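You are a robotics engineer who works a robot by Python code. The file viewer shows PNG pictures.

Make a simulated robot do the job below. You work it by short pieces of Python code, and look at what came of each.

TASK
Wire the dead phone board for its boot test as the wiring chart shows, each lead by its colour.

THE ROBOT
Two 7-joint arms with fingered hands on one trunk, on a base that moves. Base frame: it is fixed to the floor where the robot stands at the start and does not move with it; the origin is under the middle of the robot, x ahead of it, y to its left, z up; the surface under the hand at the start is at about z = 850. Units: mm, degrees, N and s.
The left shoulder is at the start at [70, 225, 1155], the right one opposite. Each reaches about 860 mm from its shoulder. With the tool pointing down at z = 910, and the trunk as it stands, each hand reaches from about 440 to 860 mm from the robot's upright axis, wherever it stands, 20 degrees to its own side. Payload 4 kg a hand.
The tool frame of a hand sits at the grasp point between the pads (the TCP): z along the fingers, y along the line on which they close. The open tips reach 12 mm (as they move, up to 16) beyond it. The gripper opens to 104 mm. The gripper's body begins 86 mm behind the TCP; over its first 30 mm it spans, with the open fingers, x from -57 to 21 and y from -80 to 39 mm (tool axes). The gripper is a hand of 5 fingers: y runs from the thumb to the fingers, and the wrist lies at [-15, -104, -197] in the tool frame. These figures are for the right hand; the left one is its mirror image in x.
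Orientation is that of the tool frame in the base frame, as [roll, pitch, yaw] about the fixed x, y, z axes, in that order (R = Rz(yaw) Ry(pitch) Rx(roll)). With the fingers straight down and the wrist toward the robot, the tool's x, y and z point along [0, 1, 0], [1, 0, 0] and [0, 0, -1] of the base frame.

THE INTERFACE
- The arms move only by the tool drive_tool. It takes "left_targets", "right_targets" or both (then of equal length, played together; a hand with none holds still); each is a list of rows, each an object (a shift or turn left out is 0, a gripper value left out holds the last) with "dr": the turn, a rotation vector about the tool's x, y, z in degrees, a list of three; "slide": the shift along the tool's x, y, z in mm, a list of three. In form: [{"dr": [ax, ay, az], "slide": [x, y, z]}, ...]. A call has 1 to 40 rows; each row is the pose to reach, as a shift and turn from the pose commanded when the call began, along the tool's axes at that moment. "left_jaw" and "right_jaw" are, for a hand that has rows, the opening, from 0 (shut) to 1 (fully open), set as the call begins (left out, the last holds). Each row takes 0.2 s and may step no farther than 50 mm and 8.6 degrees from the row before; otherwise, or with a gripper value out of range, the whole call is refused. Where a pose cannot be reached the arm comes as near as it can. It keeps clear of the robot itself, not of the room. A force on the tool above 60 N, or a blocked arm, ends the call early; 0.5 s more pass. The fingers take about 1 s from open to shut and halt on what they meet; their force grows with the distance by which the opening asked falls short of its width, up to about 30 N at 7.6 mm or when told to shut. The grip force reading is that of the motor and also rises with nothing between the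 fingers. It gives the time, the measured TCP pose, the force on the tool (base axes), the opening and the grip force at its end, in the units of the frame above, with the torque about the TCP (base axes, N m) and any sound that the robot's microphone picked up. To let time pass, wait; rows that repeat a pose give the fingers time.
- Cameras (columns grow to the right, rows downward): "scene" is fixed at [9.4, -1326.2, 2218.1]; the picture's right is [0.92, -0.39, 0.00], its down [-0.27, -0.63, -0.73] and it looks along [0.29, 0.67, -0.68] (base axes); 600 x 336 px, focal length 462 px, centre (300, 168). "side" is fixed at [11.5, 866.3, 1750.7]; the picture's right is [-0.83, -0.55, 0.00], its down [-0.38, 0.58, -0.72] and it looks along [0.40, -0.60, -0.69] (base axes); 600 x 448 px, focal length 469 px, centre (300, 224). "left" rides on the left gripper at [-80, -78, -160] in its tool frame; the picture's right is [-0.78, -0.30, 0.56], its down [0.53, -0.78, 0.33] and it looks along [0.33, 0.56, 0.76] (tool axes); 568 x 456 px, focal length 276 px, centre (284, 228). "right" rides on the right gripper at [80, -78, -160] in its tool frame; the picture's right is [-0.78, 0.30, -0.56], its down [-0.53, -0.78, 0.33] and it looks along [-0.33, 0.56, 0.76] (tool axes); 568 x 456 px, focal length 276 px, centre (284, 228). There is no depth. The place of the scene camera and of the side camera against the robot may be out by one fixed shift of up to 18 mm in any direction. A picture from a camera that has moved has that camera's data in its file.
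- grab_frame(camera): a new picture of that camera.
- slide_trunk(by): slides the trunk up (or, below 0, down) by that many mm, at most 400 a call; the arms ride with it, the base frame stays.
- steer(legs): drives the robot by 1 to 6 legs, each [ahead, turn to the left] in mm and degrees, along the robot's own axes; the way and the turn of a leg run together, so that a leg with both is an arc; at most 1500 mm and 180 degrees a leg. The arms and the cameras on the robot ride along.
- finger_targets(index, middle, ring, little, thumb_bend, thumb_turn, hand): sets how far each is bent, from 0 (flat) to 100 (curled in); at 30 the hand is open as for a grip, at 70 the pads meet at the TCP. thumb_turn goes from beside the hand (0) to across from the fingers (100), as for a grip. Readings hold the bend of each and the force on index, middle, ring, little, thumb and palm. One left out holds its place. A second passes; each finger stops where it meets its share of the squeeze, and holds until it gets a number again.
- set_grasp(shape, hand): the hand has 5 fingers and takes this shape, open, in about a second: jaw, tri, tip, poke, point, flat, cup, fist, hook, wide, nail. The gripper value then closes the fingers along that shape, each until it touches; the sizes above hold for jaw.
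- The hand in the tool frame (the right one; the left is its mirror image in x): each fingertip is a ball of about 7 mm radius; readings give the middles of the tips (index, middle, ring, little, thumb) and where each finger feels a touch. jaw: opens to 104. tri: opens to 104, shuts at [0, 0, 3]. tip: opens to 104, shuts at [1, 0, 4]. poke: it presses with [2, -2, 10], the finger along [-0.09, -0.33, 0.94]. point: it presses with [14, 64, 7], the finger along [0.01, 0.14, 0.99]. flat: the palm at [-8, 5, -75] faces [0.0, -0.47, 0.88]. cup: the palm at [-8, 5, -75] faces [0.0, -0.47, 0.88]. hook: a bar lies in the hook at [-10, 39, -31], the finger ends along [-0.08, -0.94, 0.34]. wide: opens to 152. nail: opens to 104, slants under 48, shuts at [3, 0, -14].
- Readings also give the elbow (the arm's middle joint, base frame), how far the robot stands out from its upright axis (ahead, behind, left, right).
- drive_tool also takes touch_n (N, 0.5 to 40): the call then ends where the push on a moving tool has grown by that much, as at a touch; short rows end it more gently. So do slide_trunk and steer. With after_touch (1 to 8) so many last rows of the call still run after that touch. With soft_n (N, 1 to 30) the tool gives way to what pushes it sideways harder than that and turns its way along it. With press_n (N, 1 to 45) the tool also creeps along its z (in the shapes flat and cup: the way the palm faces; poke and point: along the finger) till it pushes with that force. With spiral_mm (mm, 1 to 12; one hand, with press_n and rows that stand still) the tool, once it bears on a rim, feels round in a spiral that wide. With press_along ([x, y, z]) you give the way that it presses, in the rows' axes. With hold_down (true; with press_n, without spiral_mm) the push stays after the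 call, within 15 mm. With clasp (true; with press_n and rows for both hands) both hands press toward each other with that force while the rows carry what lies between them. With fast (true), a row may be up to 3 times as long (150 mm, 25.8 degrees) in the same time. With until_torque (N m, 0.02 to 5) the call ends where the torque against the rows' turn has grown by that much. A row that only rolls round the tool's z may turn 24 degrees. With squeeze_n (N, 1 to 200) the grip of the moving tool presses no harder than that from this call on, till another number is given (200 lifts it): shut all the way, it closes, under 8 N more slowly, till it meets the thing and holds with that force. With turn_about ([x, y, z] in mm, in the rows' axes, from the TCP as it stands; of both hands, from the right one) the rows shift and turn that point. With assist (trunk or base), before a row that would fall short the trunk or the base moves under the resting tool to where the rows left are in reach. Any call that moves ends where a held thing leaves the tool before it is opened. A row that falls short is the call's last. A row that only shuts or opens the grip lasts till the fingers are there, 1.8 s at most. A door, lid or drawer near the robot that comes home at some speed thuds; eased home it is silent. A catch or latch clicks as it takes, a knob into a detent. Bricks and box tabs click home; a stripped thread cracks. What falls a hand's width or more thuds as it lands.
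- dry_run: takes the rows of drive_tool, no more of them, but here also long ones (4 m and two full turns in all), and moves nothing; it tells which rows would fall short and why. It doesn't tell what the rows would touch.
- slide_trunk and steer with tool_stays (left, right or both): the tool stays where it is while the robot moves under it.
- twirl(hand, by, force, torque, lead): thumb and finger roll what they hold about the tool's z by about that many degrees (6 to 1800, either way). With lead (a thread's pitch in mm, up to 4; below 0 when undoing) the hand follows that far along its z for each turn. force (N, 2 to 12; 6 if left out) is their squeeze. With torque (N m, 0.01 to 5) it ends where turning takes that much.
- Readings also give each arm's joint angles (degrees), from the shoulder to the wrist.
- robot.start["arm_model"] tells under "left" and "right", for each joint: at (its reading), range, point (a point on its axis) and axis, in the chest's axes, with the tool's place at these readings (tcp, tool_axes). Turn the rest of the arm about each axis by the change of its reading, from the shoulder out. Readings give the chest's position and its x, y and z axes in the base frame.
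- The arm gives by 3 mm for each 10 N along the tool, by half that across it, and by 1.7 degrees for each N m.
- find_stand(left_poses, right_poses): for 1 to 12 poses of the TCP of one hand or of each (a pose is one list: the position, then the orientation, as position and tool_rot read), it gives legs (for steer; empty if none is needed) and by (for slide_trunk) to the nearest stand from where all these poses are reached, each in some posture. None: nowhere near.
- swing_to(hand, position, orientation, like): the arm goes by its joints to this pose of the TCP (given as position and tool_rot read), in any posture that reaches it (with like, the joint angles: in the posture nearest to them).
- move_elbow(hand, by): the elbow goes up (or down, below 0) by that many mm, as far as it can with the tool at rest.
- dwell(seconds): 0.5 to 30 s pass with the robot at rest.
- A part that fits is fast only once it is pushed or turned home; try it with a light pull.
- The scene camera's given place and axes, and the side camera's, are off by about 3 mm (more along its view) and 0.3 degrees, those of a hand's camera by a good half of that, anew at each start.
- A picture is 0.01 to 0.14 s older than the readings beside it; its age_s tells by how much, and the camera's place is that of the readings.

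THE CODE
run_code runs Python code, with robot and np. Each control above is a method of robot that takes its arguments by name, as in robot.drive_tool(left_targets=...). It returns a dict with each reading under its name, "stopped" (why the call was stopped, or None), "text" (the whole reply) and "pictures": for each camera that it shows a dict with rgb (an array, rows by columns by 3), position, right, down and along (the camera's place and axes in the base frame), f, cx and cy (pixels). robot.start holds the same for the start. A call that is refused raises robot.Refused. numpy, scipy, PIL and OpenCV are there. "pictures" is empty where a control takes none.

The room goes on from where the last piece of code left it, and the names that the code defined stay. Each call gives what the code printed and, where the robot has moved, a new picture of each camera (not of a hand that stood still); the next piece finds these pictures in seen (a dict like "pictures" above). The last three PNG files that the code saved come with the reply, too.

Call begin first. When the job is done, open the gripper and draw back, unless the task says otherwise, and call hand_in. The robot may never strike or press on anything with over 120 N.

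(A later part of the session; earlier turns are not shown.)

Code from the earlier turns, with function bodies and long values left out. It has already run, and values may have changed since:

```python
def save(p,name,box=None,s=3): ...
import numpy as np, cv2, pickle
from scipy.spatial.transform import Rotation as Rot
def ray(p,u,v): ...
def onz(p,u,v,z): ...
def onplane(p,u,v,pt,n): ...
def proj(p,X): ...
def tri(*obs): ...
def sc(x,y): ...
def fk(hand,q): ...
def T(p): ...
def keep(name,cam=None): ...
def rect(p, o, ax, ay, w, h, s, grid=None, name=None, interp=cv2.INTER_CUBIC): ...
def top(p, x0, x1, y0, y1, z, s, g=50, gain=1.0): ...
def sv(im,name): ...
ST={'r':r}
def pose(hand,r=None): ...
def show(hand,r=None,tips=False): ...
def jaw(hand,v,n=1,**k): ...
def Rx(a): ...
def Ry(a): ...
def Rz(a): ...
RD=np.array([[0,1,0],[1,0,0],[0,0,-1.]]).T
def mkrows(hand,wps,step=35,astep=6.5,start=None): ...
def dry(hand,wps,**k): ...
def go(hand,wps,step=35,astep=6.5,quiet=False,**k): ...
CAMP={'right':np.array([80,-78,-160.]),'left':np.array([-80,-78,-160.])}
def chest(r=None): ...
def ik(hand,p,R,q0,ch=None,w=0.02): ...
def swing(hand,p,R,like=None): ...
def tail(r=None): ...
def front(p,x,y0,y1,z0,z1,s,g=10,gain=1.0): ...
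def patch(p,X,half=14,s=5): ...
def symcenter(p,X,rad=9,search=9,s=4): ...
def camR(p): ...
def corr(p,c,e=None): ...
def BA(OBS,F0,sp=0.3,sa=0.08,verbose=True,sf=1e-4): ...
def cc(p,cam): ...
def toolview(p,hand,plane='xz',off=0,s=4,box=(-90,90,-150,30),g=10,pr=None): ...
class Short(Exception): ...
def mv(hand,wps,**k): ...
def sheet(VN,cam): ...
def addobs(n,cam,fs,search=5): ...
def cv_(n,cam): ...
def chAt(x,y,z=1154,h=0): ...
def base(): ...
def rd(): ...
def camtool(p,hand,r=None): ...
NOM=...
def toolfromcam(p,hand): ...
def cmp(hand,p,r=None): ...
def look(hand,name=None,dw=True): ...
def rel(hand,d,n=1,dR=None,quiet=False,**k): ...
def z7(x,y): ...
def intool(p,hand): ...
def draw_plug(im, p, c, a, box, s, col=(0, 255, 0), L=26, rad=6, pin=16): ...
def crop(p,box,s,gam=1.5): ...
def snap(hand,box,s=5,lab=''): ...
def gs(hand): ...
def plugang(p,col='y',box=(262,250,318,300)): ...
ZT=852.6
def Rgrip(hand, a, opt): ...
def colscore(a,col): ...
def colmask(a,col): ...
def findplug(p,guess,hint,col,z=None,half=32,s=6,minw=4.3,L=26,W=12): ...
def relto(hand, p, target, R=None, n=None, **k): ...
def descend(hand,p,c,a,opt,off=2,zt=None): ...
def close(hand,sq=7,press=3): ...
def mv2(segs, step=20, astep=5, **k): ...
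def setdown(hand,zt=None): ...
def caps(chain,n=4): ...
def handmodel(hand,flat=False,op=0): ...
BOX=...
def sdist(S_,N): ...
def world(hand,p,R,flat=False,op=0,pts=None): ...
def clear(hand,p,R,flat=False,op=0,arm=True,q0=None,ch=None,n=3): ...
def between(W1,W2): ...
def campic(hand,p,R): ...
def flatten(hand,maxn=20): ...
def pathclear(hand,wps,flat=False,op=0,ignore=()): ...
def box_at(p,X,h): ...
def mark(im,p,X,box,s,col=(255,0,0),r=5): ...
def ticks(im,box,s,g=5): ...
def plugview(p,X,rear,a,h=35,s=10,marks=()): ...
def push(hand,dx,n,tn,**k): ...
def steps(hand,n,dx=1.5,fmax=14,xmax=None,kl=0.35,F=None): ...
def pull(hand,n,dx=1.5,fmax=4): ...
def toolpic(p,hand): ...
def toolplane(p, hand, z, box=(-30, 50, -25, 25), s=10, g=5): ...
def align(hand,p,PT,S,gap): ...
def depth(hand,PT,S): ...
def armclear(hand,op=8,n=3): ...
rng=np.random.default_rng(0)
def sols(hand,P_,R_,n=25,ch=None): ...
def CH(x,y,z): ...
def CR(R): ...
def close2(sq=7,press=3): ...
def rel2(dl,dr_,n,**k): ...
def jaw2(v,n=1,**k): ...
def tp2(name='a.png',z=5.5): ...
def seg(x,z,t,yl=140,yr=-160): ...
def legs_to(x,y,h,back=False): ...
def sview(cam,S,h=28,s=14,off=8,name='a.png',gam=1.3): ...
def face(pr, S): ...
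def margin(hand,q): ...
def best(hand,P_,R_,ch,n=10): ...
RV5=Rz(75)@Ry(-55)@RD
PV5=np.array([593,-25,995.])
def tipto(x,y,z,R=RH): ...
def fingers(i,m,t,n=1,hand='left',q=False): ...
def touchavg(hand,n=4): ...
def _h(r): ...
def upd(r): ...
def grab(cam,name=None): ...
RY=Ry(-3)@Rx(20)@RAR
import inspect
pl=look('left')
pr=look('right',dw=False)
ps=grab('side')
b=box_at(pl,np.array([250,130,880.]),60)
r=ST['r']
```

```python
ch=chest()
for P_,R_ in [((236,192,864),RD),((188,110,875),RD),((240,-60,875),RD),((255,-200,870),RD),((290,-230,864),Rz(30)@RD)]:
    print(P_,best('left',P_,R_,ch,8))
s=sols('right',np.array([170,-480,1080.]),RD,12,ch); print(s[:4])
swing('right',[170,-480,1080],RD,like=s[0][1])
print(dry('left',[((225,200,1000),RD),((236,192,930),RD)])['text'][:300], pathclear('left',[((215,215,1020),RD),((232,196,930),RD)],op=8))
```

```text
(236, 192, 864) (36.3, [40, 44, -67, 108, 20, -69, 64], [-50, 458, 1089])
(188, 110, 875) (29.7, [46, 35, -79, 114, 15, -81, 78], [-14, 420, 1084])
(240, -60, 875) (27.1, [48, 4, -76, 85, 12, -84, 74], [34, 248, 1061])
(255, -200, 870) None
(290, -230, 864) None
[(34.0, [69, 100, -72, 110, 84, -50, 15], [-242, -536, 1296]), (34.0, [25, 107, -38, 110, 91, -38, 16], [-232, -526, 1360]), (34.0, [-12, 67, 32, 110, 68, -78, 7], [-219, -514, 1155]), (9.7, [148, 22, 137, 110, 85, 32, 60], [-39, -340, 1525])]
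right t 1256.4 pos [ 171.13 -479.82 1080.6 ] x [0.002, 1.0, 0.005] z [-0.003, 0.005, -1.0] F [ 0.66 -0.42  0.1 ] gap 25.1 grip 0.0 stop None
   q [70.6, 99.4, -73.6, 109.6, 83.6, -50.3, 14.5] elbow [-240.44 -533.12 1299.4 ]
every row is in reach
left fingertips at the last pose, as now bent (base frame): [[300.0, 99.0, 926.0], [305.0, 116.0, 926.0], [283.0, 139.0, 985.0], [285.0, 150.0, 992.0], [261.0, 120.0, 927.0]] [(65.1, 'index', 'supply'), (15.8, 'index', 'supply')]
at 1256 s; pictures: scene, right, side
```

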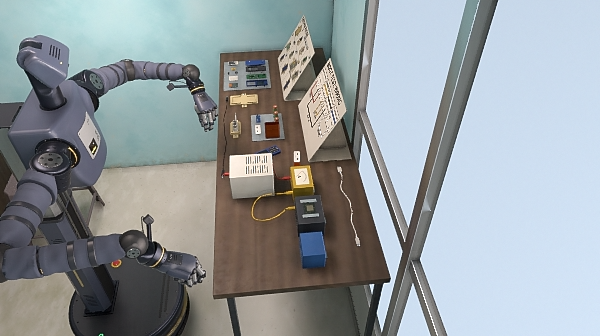

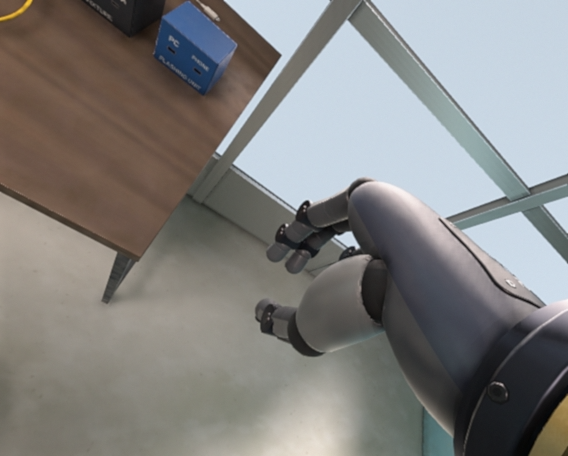

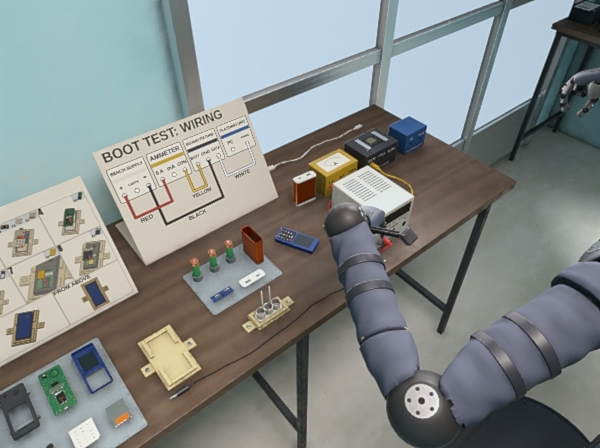

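```python
b=base()
r=upd(robot.steer(legs=[[0,45-b[2]],[-175,0],[0,-45],[128,0]])); print(base(),r['stopped'])
for z in (1154,1200):
    ch=(np.array([*chest()[0][:2],z]),chest()[1])
    for P_,R_ in [((236,192,864),RD),((188,110,875),RD),((255,-200,870),RD),((290,-230,864),Rz(30)@RD)]:
        print(z,P_,best('left',P_,R_,ch,8))
show('left')
```

```text
[-281.82 -105.69    0.8 ] None
1154 (236, 192, 864) (27.4, [41, 63, -49, 117, 44, -69, 48], [-103, 410, 1042])
1154 (188, 110, 875) (14.8, [56, 60, -69, 129, 38, -78, 68], [-64, 398, 1059])
1154 (255, -200, 870) (23.8, [69, 3, -81, 89, 32, -91, 80], [93, 119, 1037])
1154 (290, -230, 864) (8.6, [72, -14, -83, 61, -147, 99, -80], [85, 22, 1061])
1200 (236, 192, 864) (30.5, [80, 66, -105, 114, 40, -51, 68], [-71, 416, 1170])
1200 (188, 110, 875) (17.9, [21, 45, -34, 126, 24, -85, 47], [-116, 345, 980])
1200 (255, -200, 870) (25.2, [62, 2, -81, 86, 26, -88, 79], [78, 117, 1050])
1200 (290, -230, 864) (7.6, [66, -15, -82, 57, -154, 96, -81], [71, 17, 1074])
left t 1263.0 pos [ 180.61  169.69 1032.6 ] x [0.863, 0.498, -0.087] z [0.003, -0.177, -0.984] F [-0.53  0.36  0.3 ] gap 29.2 grip 0.1 stop None
   q [26.6, 67.0, -25.6, 108.8, 101.2, -63.2, -35.8] elbow [-141.02  423.52 1166.6 ]
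at 1263 s; pictures: scene, right, left, side
```

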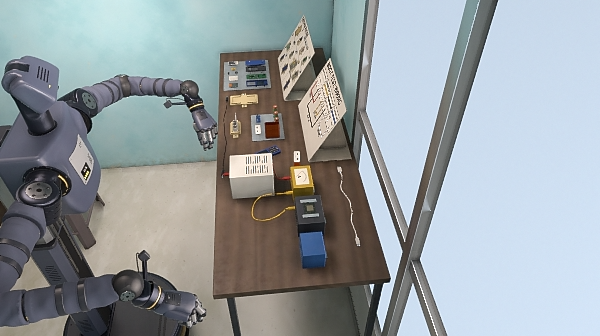

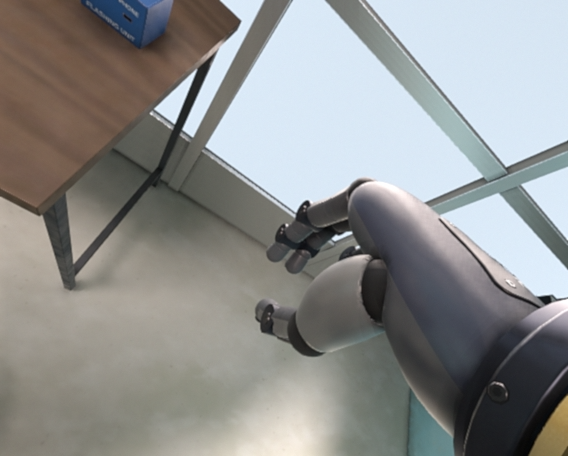

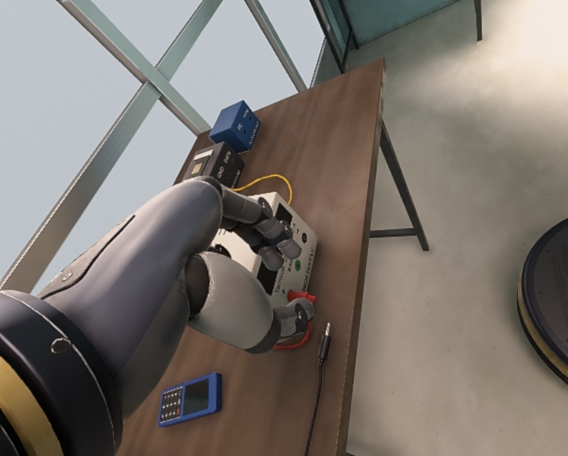

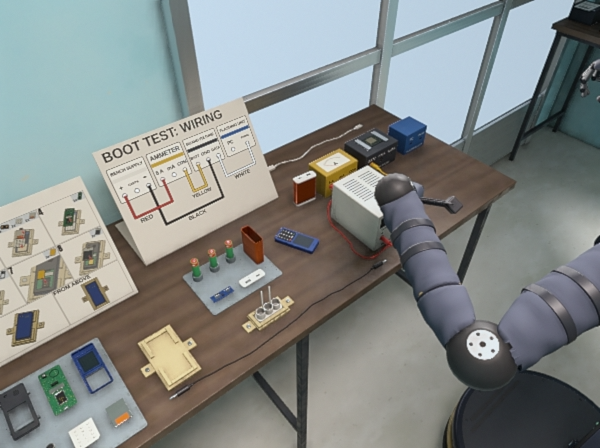

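```python
print(armclear('left'))
r=upd(robot.slide_trunk(by=float(1195-chest()[0][2]))); show('left')
mv('left',[((200,200,950),RD),((228,198,915),RD)])
jaw('left',0.27)
p=look('left'); c,a,vis=findplug(p,(236,190),(0,-1),'k'); sv(vis,'a.png')
sv(top(p,190,300,120,300,ZT+6,5,10,1.4),'b.png')
path=[((236,192,864),RD),((230,188,880),RD),((186,165,880),RD),((186,100,880),RD),((215,40,875),RD),((240,-60,872),RD),((255,-215,872),RD)]
print(pathclear('left',path,op=0,ignore=('table',)))
print(dry('left',path)['text'][:300])
```

```text
[(88.6, 'middle', 'supply'), (129.4, 'middle', 'redplug'), (170.7, 'thumb', 'table')]
left t 1264.5 pos [184.09 169.93 947.8 ] x [0.862, 0.5, -0.089] z [0.001, -0.176, -0.984] F [0.39 0.75 0.1 ] gap 29.2 grip 0.0 stop None
   q [26.3, 67.0, -25.2, 108.8, 101.1, -63.4, -35.8] elbow [-140.04  423.72 1078.9 ]
left t 1267.4 pos [229.3  197.63 914.9 ] x [-0.0, 1.0, 0.002] z [-0.003, 0.002, -1.0] F [0.04 0.54 0.4 ] gap 29.2 grip 0.0 stop None
   q [29.8, 59.8, -33.3, 119.1, 42.5, -74.8, 42.6] elbow [-112.9   400.13 1053.7 ]
   err [ 1.3  -0.37 -0.1 ] [0.1 0.2 0. ]
plug [233.55 190.98] dir -91.2 len 29.0 w 12.4
[(10.3, 'index', 'supply'), (10.4, 'index', 'supply'), (12.7, 'index', 'redplug'), (9.7, 'middle', 'redplug'), (14.5, 'middle', 'supply'), (10.9, 'middle', 'supply'), (36.0, 'index', 'apron')]
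every row is in reach
left fingertips at the last pose, as now bent (base frame): [[196.0, -295.0, 870.0], [201.0, -279.0, 870.0], [179.0, -255.0, 929.0], [182.0, -244.0, 936.0], [158.0, -274.0, 871.0]]
at 1268 s; pictures: scene, right, left, side, a.png, b.png
```

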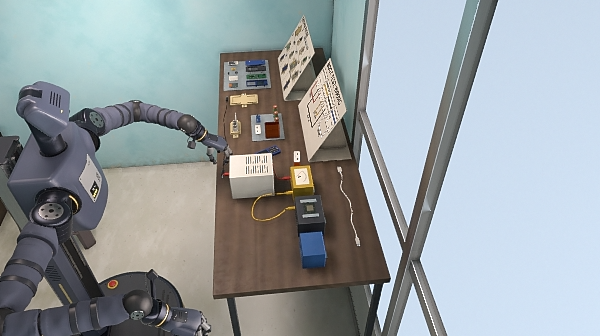

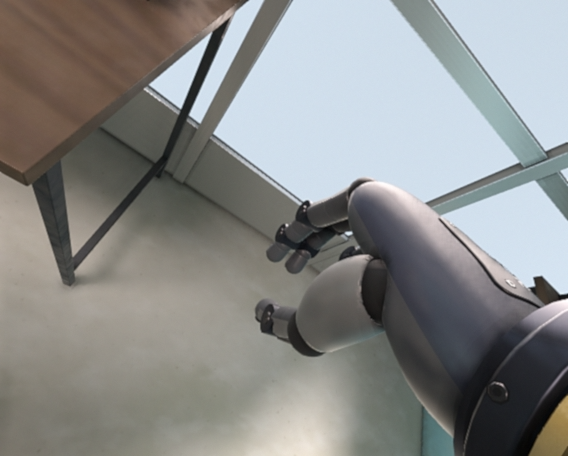

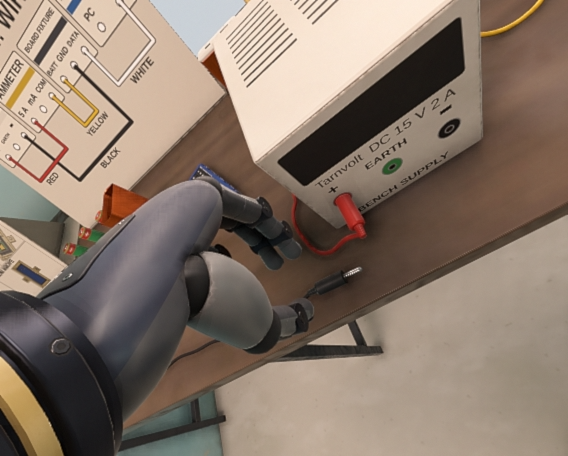

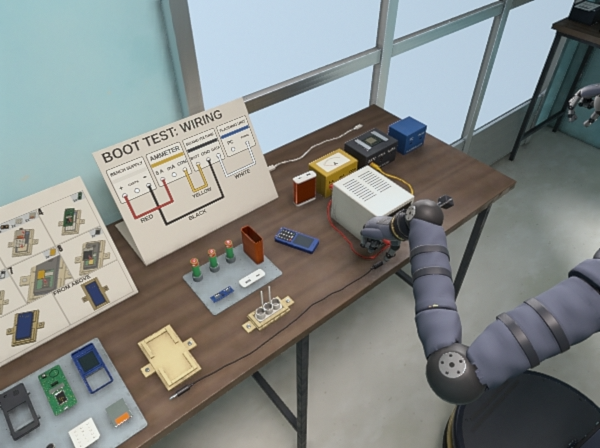

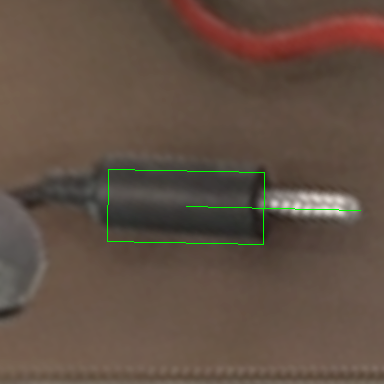

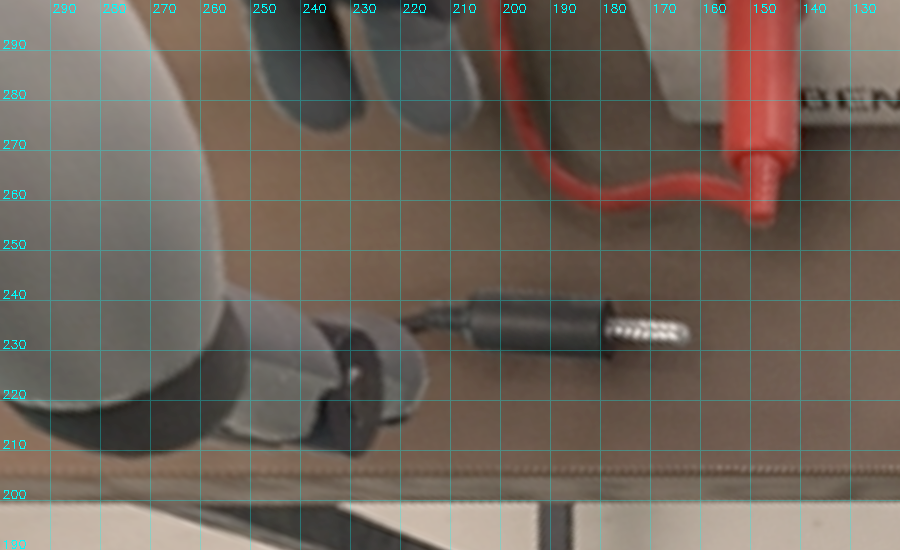

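```python
jaw('left',0.22); gs('left')
p=look('left')
a=np.array([np.cos(np.radians(-94)),np.sin(np.radians(-94))]); c=np.array([233.0,192.5])
descend('left',p,c,a,'A',off=1.5)
p=look('left'); print(p['tool'][0])
sv(toolplane(p,'left',5.5,(-40,35,-25,30),10),'a.png')
```

```text
t 1269.3 gap 22.4 grip 0.1 ff [0.0, 0.0, 0.0, 0.0, 0.1, 0.1] tips [-8.1, 18.2, 4.3] [7.9, 17.5, 3.9] [-0.2, -17.7, 2.5] touch None None
target [233.1 194. ] at [233.78 193.68 862.2 ]
t 1273.3 gap 23.5 grip 0.1 ff [0.1, 0.2, 0.0, 0.0, 0.1, 0.0] tips [-8.1, 18.2, 4.3] [7.9, 17.5, 3.9] [0.1, -20.0, 2.5] touch None stopped in row 8 (left hand): the force on the tool changed by as much as was asked; the commanded pose now lies on the row's line, as far along as the tool got
[233.63 193.28 861.74]
at 1274 s; pictures: scene, left, side, a.png
```

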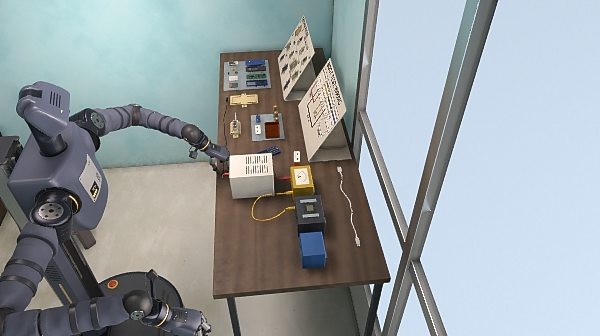

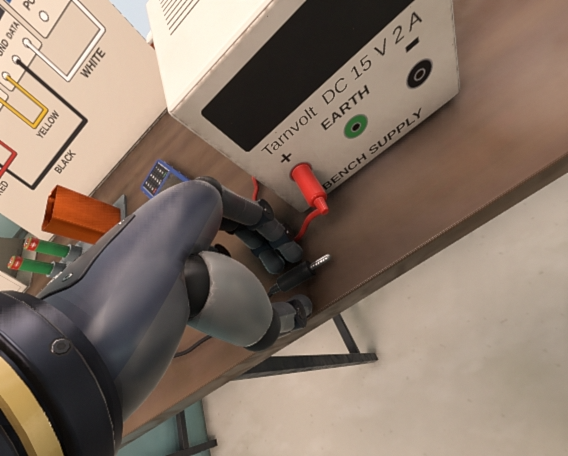

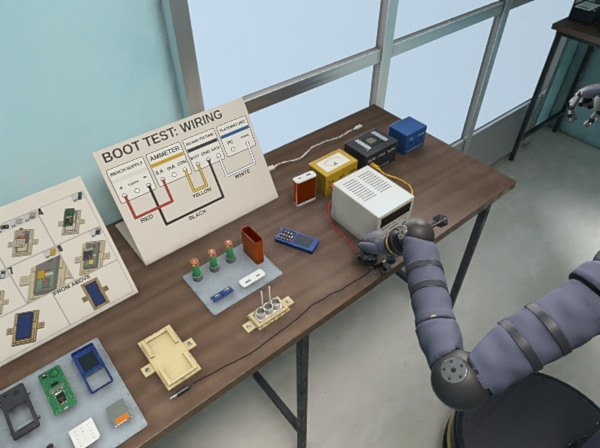

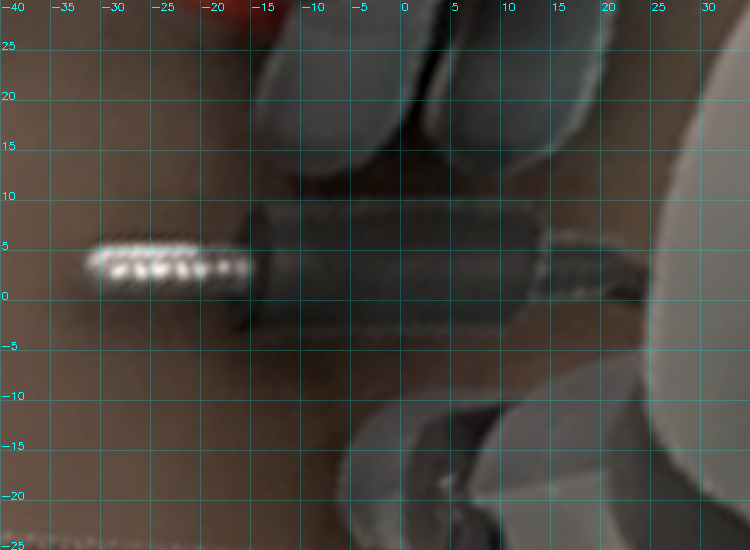

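```python
close('left')
rel('left',[0,0,14],2,quiet=True); gs('left')
R0=pose('left')[1]
if ST['r']['left_grip_force']>5.5 and ST['r']['left_finger_gap']>4:
    path=[((187,168,879),R0),((187,100,879),R0),((215,40,875),R0),((240,-60,872),R0)]
    go('left',path,step=22,quiet=True); gs('left')
    if ST['r']['left_finger_gap']>4:
        go('left',[((255,-205,870),R0)],step=22,quiet=True); gs('left')
        p=look('left',dw=False)
        setdown('left')
        sv(toolplane(p,'left',5.5,(-40,35,-25,30),10),'a.png')
        rel('left',[0,0,50],3)
```

```text
t 1276.0 gap 6.0 grip 7.1 ff [3.4, 3.6, 0.0, 0.0, 8.0, 0.0] tips [-9.1, 8.3, 3.8] [8.6, 9.1, 4.7] [1.4, -12.9, 3.4] touch [[-9.0, 4.0, 4.8], [9.3, 3.9, 4.9], None, None, [0.2, -8.6, 6.2]] None
t 1276.8 gap 5.7 grip 7.3 ff [3.2, 3.0, 0.0, 0.1, 6.1, 0.0] tips [-9.1, 8.3, 3.8] [8.6, 9.1, 4.7] [1.4, -12.9, 3.4] touch [[-9.3, 4.0, 4.8], [8.7, 3.7, 5.0], None, None, [1.1, -8.0, 5.4]] None
t 1280.5 gap 5.7 grip 7.1 ff [2.9, 2.9, 0.0, 0.0, 6.0, 0.1] tips [-9.1, 8.3, 3.8] [8.6, 9.1, 4.7] [1.4, -12.9, 3.4] touch [[-8.8, 3.8, 5.4], [8.8, 3.2, 5.2], None, None, [1.3, -7.7, 4.9]] None
t 1282.5 gap 5.0 grip 7.3 ff [2.6, 3.5, 0.0, 0.1, 6.1, 0.0] tips [-7.8, 9.7, 3.9] [8.6, 9.1, 4.7] [1.4, -12.9, 3.4] touch [[-8.9, 3.5, 5.6], [8.6, 4.1, 5.6], None, None, [0.5, -6.5, 5.1]] None
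down at [ 255.01 -203.37  862.9 ]
t 1286.4 gap 25.7 grip 0.0 ff [0.1, 0.0, 0.1, 0.0, 0.0, 0.0] tips [-9.2, 20.7, 4.0] [9.9, 20.9, 4.4] [1.3, -22.2, 3.0] touch None None
left t 1287.4 pos [ 255.88 -202.78  912.4 ] x [0.071, 0.997, -0.003] z [-0.007, -0.003, -1.0] F [ 0.54  0.27 -0.5 ] gap 26.0 grip 0.0 stop None
   q [54.5, -1.1, -65.1, 89.8, 17.2, -95.4, 62.8] elbow [  60.03   98.82 1012.  ]
at 1287 s; pictures: scene, left, side, a.png
```

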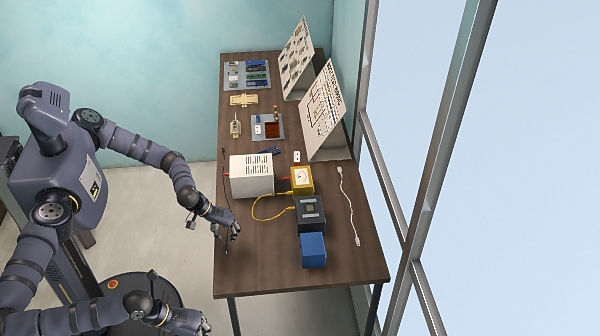

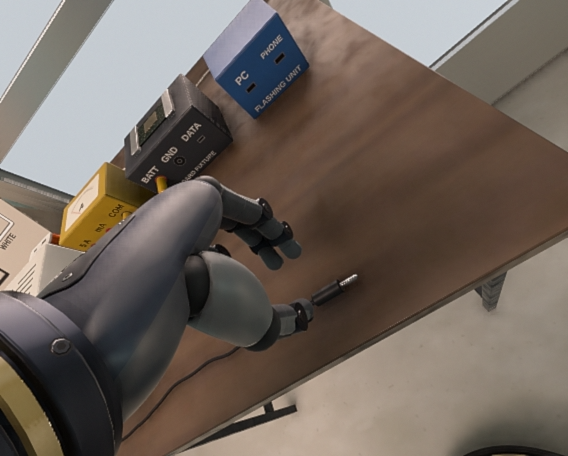

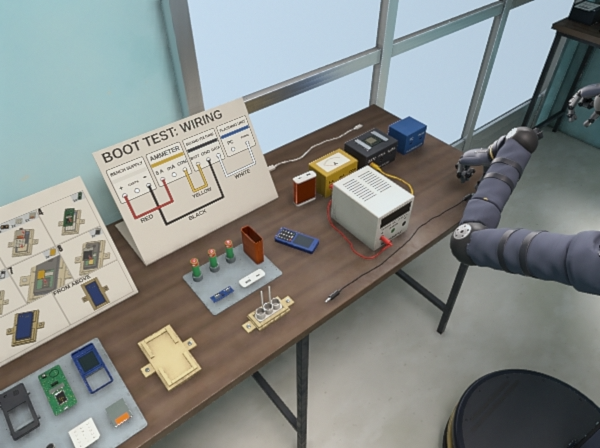

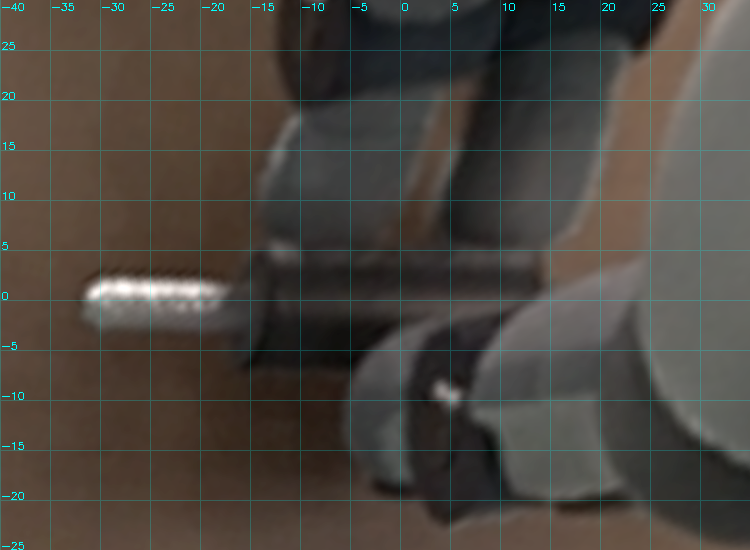

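```python
mv('left',[((240,-180,1010),RD),((215,60,1040),RD),((215,300,1040),RD)])
pl=look('left'); sv(top(pl,190,330,100,420,ZT+5,3,20,1.4),'b.png')
print(pathclear('right',[((250,-330,1000),RD),((250,-215,930),RD)],op=8))
r=upd(robot.steer(legs=[[100,0]])); print(base(),r['stopped']); show('right')
print(dry('right',[((255,-330,1000),RD),((250,-215,925),RD)])['text'][:300])
```

```text
left t 1291.4 pos [ 211.19  298.51 1038.8 ] x [0.002, 1.0, 0.0] z [0.0, -0.0, -1.0] F [-0.37  0.51  0.  ] gap 26.0 grip 0.0 stop None
   q [55.9, 83.9, -46.0, 115.7, 72.4, -68.3, 31.8] elbow [-170.57  447.42 1180.  ]
   err [-3.81 -1.49 -1.2 ] [-0.  -0.  -0.1]
[(135.5, 'index', 'table'), (66.4, 'index', 'table')]
[-178.06 -101.54    0.5 ] None
right t 1293.7 pos [ 277.86 -600.54  998.5 ] x [-0.003, 1.0, 0.002] z [0.002, 0.002, -1.0] F [-0.84 -1.   -1.4 ] gap 25.1 grip 0.1 stop None
   q [71.2, 99.4, -74.1, 109.6, 83.5, -50.2, 14.3] elbow [-132.34 -656.24 1212.5 ]
every row is in reach
right fingertips at the last pose, as now bent (base frame): [[197.0, -276.0, 919.0], [191.0, -294.0, 919.0], [161.0, -301.0, 978.0], [156.0, -312.0, 985.0], [155.0, -273.0, 920.0]]
at 1294 s; pictures: scene, right, left, side, b.png
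```

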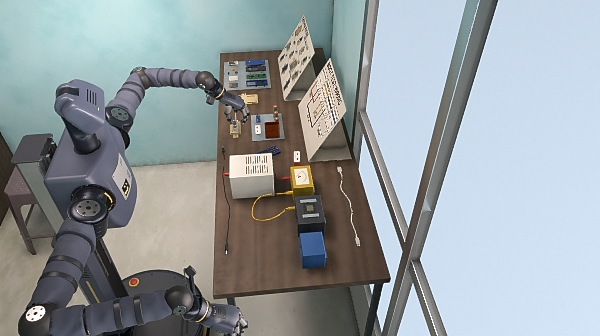

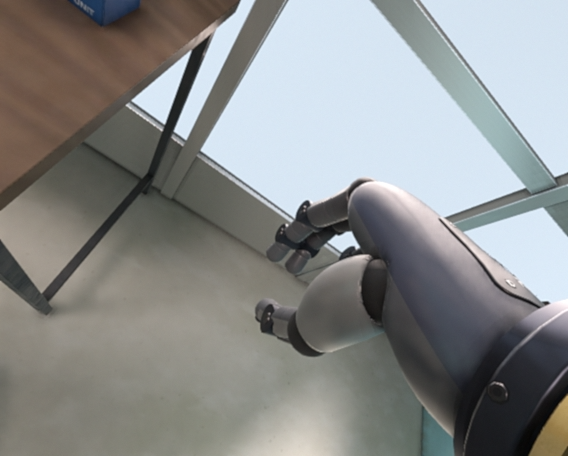

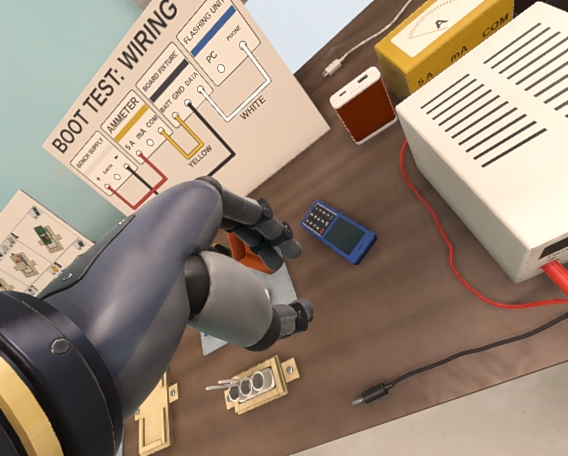

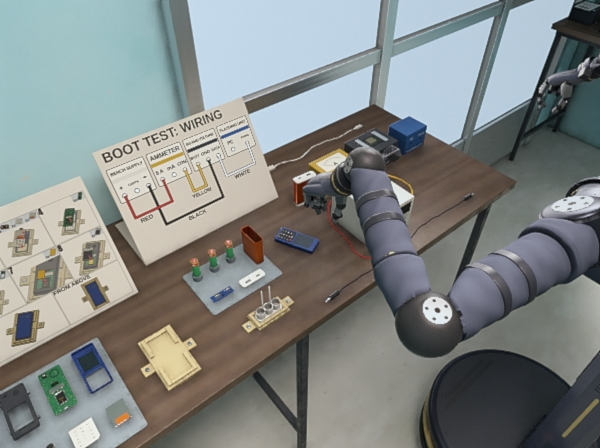

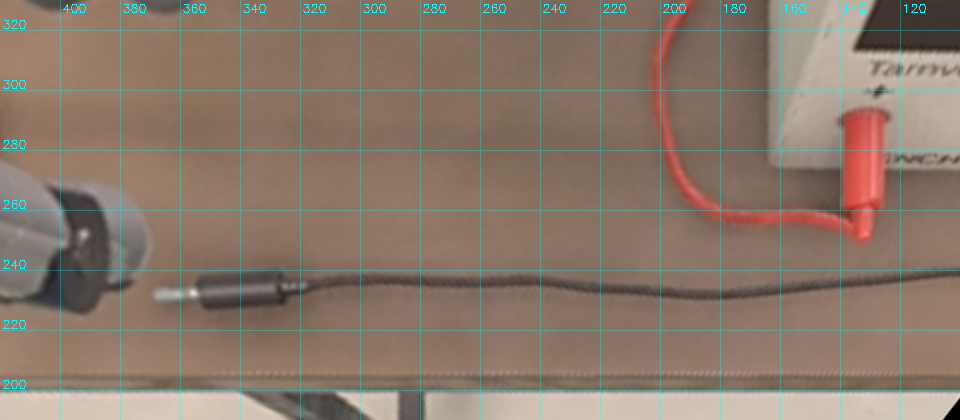

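```python
mv('right',[((255,-330,1000),RD),((250,-215,915),RD)])
jaw('right',0.27)
p=look('right'); c,a,vis=findplug(p,(255,-205),(0,-1),'k'); sv(vis,'b.png')
RBR=Rz(90)@RD
print(dry('right',[((255,-205,864),RD),((300,-215,872),Rz(25)@RD),((370,-200,872),Rz(65)@RD),((430,-172,872),RBR),((430,-172,864),RBR)])['text'][:300])
```

```text
right t 1296.7 pos [ 252.   -213.21  915.3 ] x [-0.003, 1.0, -0.0] z [-0.0, -0.0, -1.0] F [ 0.66 -0.42 -0.2 ] gap 25.1 grip 0.0 stop None
   q [65.1, 43.7, -82.7, 134.9, 33.0, -93.9, 86.5] elbow [ 125.93 -541.86 1085.9 ]
   err [2.   1.79 0.3 ] [-0.   0.   0.2]
plug [ 250.38 -205.62] dir -97.0 len 27.0 w 11.6
every row is in reach
right fingertips at the last pose, as now bent (base frame): [[355.0, -270.0, 858.0], [372.0, -275.0, 858.0], [379.0, -307.0, 917.0], [390.0, -312.0, 924.0], [351.0, -314.0, 859.0]]
at 1298 s; pictures: scene, right, side, b.png
```

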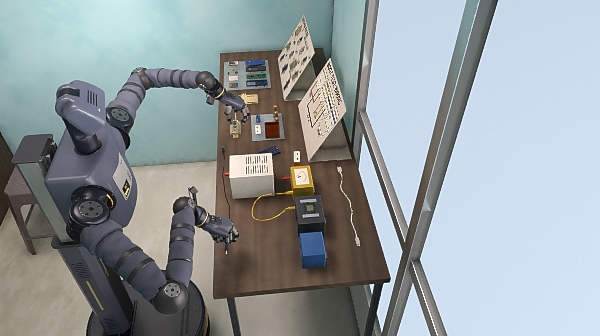

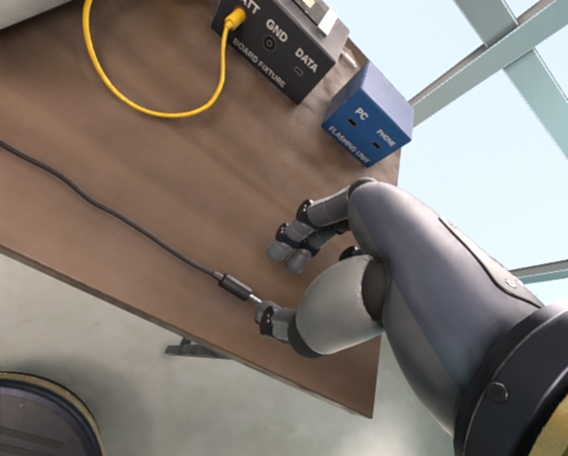

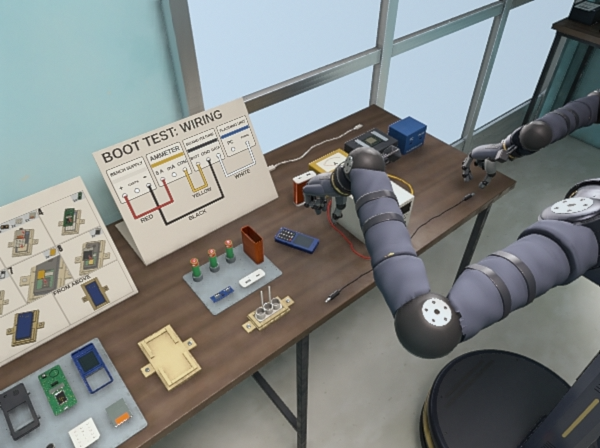

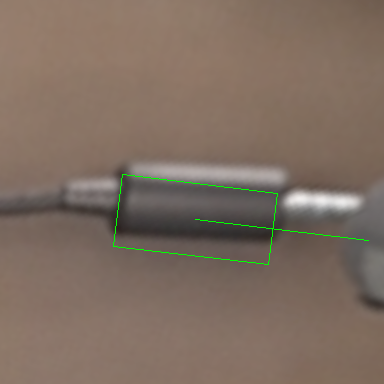

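```python
def U(d): return np.array([np.cos(np.radians(d)),np.sin(np.radians(d))])
descend('right',p,np.array([253.2,-206.3]),U(-92.5),'B',off=0.5)
p=look('right'); print(p['tool'][0])
sv(toolplane(p,'right',5.0,(-35,40,-25,30),10),'a.png')
```

```text
target [ 253.22 -205.8 ] at [ 251.89 -204.76  862.6 ]
t 1301.2 gap 29.1 grip 0.1 ff [0.0, 0.0, 0.0, 0.0, 0.2, 0.0] tips [9.1, 21.9, 3.2] [-8.9, 21.1, 4.5] [0.1, -22.1, 3.1] touch None stopped in row 7 (right hand): the force on the tool changed by as much as was asked; the commanded pose now lies on the row's line, as far along as the tool got
[ 251.84 -203.82  862.89]
at 1302 s; pictures: scene, right, side, a.png
```

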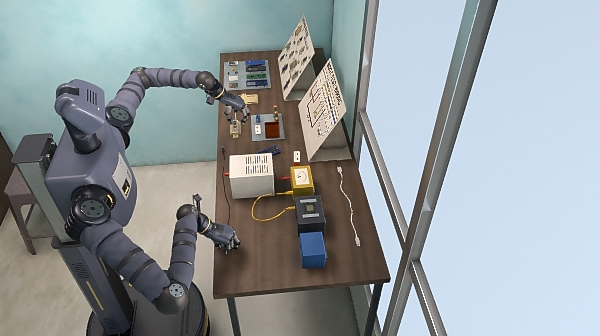

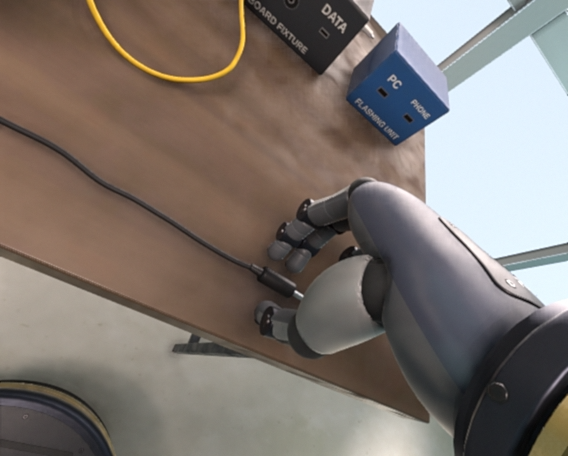

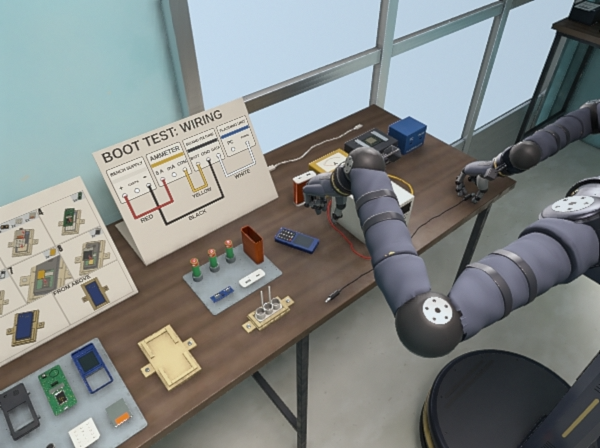

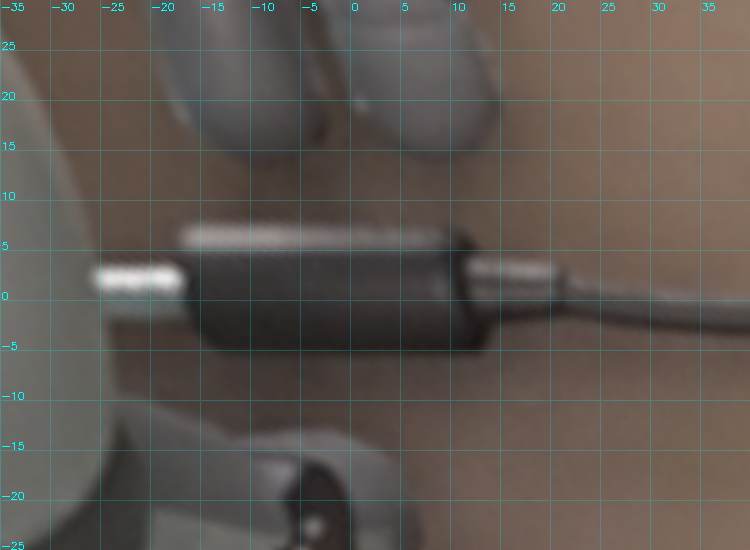

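```python
rel('right',[1,-2,3],1,quiet=True); rel('right',[0,0,-6],5,touch_n=2,quiet=True)
close('right')
rel('right',[0,0,10],2,quiet=True); gs('right')
if ST['r']['right_grip_force']>5.5 and ST['r']['right_finger_gap']>4:
    go('right',[((300,-215,872),Rz(25)@RD),((370,-200,872),Rz(65)@RD),((425,-170,872),Rz(95)@RD)],step=22,astep=6,quiet=True); gs('right')
    p=look('right',dw=False)
    setdown('right')
    sv(toolplane(p,'right',5.5,(-35,40,-25,30),10),'a.png')
    rel('right',[0,0,55],3)
    p=look('right'); sv(top(p,220,530,-260,60,ZT+5,3,20,1.4),'b.png')
```

```text
t 1306.7 gap 5.9 grip 7.0 ff [2.8, 4.5, 0.0, 0.1, 8.4, 0.0] tips [9.1, 8.5, 3.5] [-9.2, 8.2, 3.9] [0.1, -12.4, 2.8] touch [[8.5, 5.1, 5.1], [-9.5, 4.0, 5.1], None, None, [-0.4, -8.3, 5.2]] None
t 1307.5 gap 5.8 grip 6.9 ff [2.9, 3.5, 0.1, 0.0, 6.9, 0.0] tips [8.2, 9.7, 4.0] [-9.2, 8.2, 3.9] [1.0, -12.9, 3.2] touch [[9.6, 4.3, 6.4], [-8.8, 2.0, 6.4], None, None, [-0.6, -7.0, 5.6]] None
t 1311.3 gap 4.6 grip 7.4 ff [2.9, 3.5, 0.0, 0.0, 6.6, 0.1] tips [8.2, 9.7, 4.0] [-7.5, 9.0, 3.9] [0.2, -12.3, 2.3] touch [[8.4, 4.5, 6.4], [-7.7, 3.6, 6.0], None, None, [-0.7, -7.2, 5.3]] None
down at [ 424.72 -168.84  863.7 ]
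t 1315.2 gap 26.0 grip 0.1 ff [0.1, 0.0, 0.0, 0.1, 0.0, 0.0] tips [8.8, 20.4, 3.2] [-7.7, 21.2, 4.1] [-0.4, -22.1, 2.5] touch None None
right t 1316.4 pos [ 424.36 -169.68  917.7 ] x [-0.996, -0.084, 0.005] z [-0.005, -0.0, -1.0] F [-0.67 -0.21  0.2 ] gap 26.0 grip 0.1 stop None
   q [76.3, 25.6, -80.0, 64.1, 109.9, -69.1, -63.2] elbow [ 192.37 -449.84 1129.9 ]
at 1317 s; pictures: scene, right, side, a.png, b.png
```

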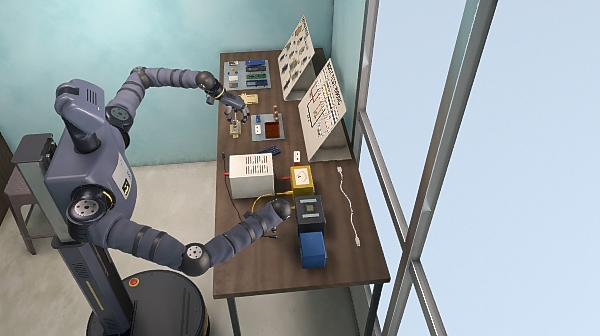

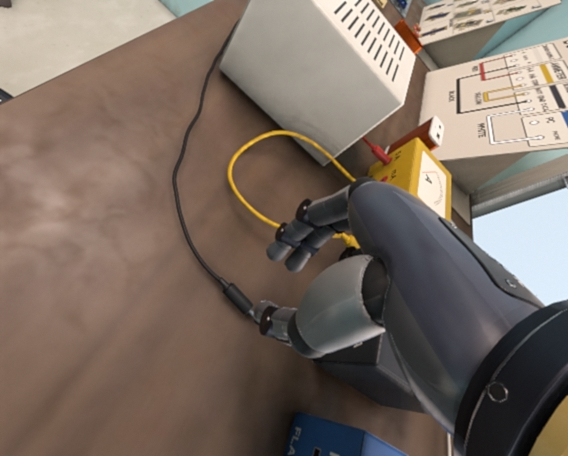

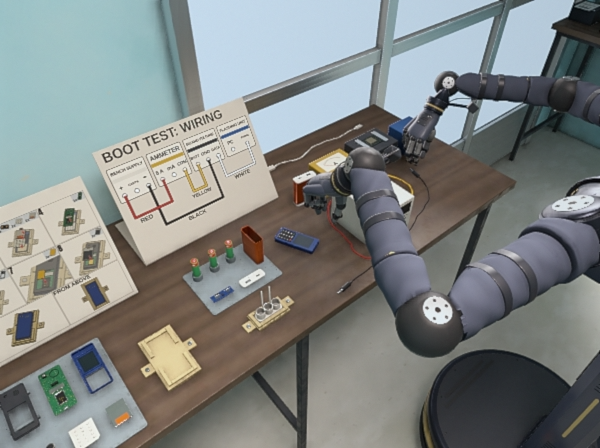

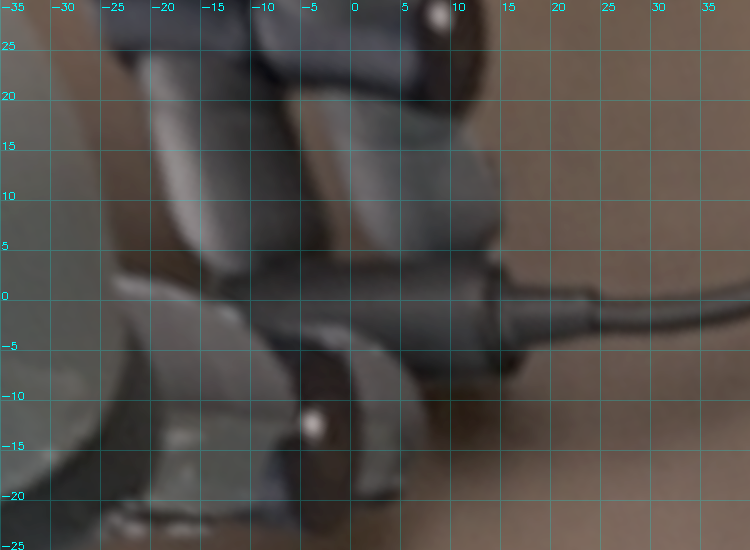

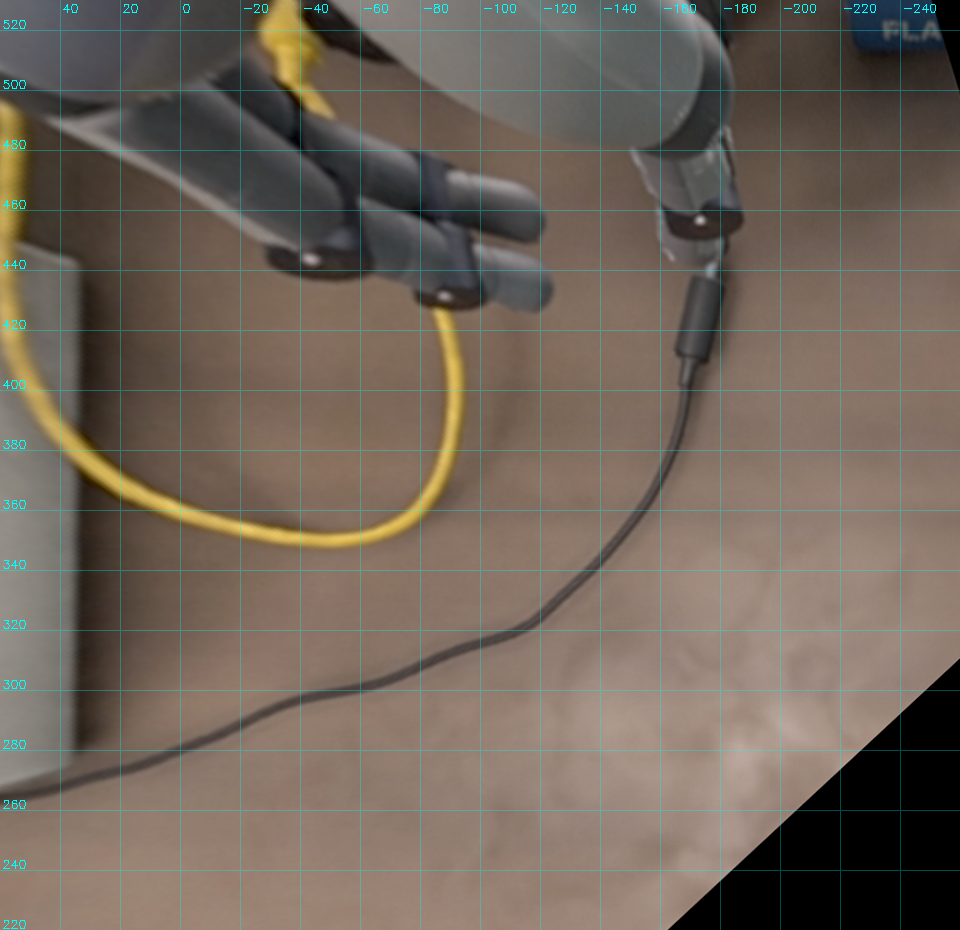

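```python
RAR=Rz(-90)@RD
for bx,by,cz in [(-40,-30,1270),(-80,0,1270),(-40,20,1270),(-60,60,1250)]:
    ch=chAt(bx,by,cz)
    print((bx,by,cz),best('right',(424,-173,863),Rz(-10)@RAR,ch,14),best('right',(495,-112,891),RY,ch,14))
print(PV5,RV5)
```

```text
(-40, -30, 1270) (19.0, [89, 11, -128, 88, -91, 89, -2], [357, -301, 1252]) (31.9, [87, 17, -115, 85, -99, 79, -18], [350, -334, 1247])
(-80, 0, 1270) (6.5, [70, 21, -98, 82, 63, -108, 165], [284, -325, 1158]) (28.4, [89, 17, -119, 77, -96, 75, -26], [310, -306, 1256])
(-40, 20, 1270) (3.0, [66, 28, -95, 93, 60, -112, 169], [304, -340, 1145]) (16.3, [75, 28, -97, 90, 67, -90, 156], [320, -342, 1190])
(-60, 60, 1250) (7.3, [73, 32, -100, 93, -116, 108, -15], [286, -324, 1162]) (26.8, [79, 32, -99, 88, -110, 88, -30], [294, -324, 1194])
[593. -25. 995.] [[-0.97  0.15  0.21]
 [ 0.26  0.55  0.79]
 [ 0.    0.82 -0.57]]
at 1317 s; pictures: none, as the robot has not moved
```

```python
def occl(C,S,W,skip=0):
    d=S-C; L=np.linalg.norm(d); u=d/L; t=np.clip((W[:,:3]-C)@u,0,L-skip); return float(np.min(np.linalg.norm(W[:,:3]-C-t[:,None]*u,axis=1)-W[:,3]))
def obsearch(hand,S,Cs,other,ch,n=4000,minclear=30,keep=40):
    out=[]
    for i in range(n):
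        C=np.array([rng.uniform(a,b) for a,b in Cs]); d=(S-C); L=np.linalg.norm(d); d/=L
        u=np.array([rng.uniform(-220,220),rng.uniform(-180,180),276.4]); u/=np.linalg.norm(u)
        ut=NOM[hand]@u
        R0=Rot.align_vectors([d],[ut])[0].as_matrix(); R=Rot.from_rotvec(d*rng.uniform(-np.pi,np.pi)).as_matrix()@R0
        P_=C-R@CAMP[hand]; W,N=world(hand,P_,R,False,8)
        m=np.array([k not in('cam','brk') for k in N])
        if occl(C,S,W[m])<18: continue
        if sdist(W,N)[0][0]<minclear: continue
        if other is not None:
            D=np.linalg.norm(W[:,None,:3]-other[None,:,:3],axis=2)-W[:,None,3]-other[None,:,3]
            if D.min()<45: continue
        wr=P_+R@np.array([15 if hand=='left' else -15,-104,-197]); sh=ch[0]+ch[1]@np.array([70,225 if hand=='left' else -225,0])
        if np.linalg.norm(wr-sh)>600: continue
        out.append((L/(1/u[2])**1.5,C,P_,R))
    out.sort(key=lambda x:x[0]); res=[]
    for L,C,P_,R in out[:keep]:
        b=best(hand,P_,R,ch,6)
        if b is None or b[0]<12: continue
        q,e,pts=ik(hand,P_,R,b[1],ch); W,N=world(hand,P_,R,False,8,pts); cl=sdist(W,N)[0]
        D=999 if other is None else (np.linalg.norm(W[:,None,:3]-other[None,:,:3],axis=2)-W[:,None,3]-other[None,:,3]).min()
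        if cl[0]<minclear-5 or D<40: continue
        res.append((P_,R,b[1])); print(len(res)-1,round(L),'C',np.round(C),'P',np.round(P_),'z',np.round(R[:,2],2),b,cl,round(D))
    return res
ch=chAt(-40,-40,1270)
q,e,pts=ik('right',(487,-112,891),RY,[87,17,-115,85,-99,79,-18],ch); W1,_=world('right',(487,-112,891),RY,False,8,pts)
q,e,pts=ik('right',(424,-173,863),Rz(-10)@RAR,[89,11,-128,88,-91,89,-2],ch); W2,_=world('right',(424,-173,863),Rz(-10)@RAR,False,8,pts)
GND=np.array([517.0,-110.1,889.2])
OB=obsearch('left',GND-[6,0,0],[(440,505),(0,130),(960,1060)],np.vstack([W1,W2]),ch,n=6000)
```

```text
0 197 C [ 484.  129. 1042.] P [630.  20. 973.] z [ 0.4  -0.41 -0.82] (53.6, [56, 31, -62, 68, -61, 38, 95], [277, 338, 1113]) (33.3, 'thumb', 'ammeter') 90
at 1317 s; pictures: none, as the robot has not moved
```

```python
OB0=OB
OB=obsearch('left',GND-[6,0,0],[(430,500),(-10,110),(960,1040)],np.vstack([W1,W2]),ch,n=30000,minclear=25,keep=120)
```

```text
0 159 C [ 485.   95. 1039.] P [643.  -7. 988.] z [ 0.57 -0.29 -0.76] (15.1, [90, 27, -121, 73, -149, -16, -154], [330, 322, 1260]) (45.6, 'cam', 'supply') 55
1 168 C [ 463.  103. 1030.] P [630.  11. 986.] z [ 0.64 -0.23 -0.73] (56.7, [56, 34, -65, 82, -91, 26, 109], [270, 353, 1117]) (30.8, 'cam', 'supply') 63
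2 184 C [ 466.  107. 1034.] P [610. -17. 994.] z [ 0.45 -0.52 -0.72] (50.3, [48, 27, -50, 73, -64, 39, 89], [260, 323, 1077]) (35.0, 'cam', 'supply') 48
3 193 C [ 436.   96. 1036.] P [600.   4. 984.] z [ 0.58 -0.26 -0.77] (51.7, [58, 38, -73, 88, -91, 21, 120], [266, 371, 1132]) (32.9, 'thumb', 'ammeter') 53
at 1317 s; pictures: none, as the robot has not moved
```

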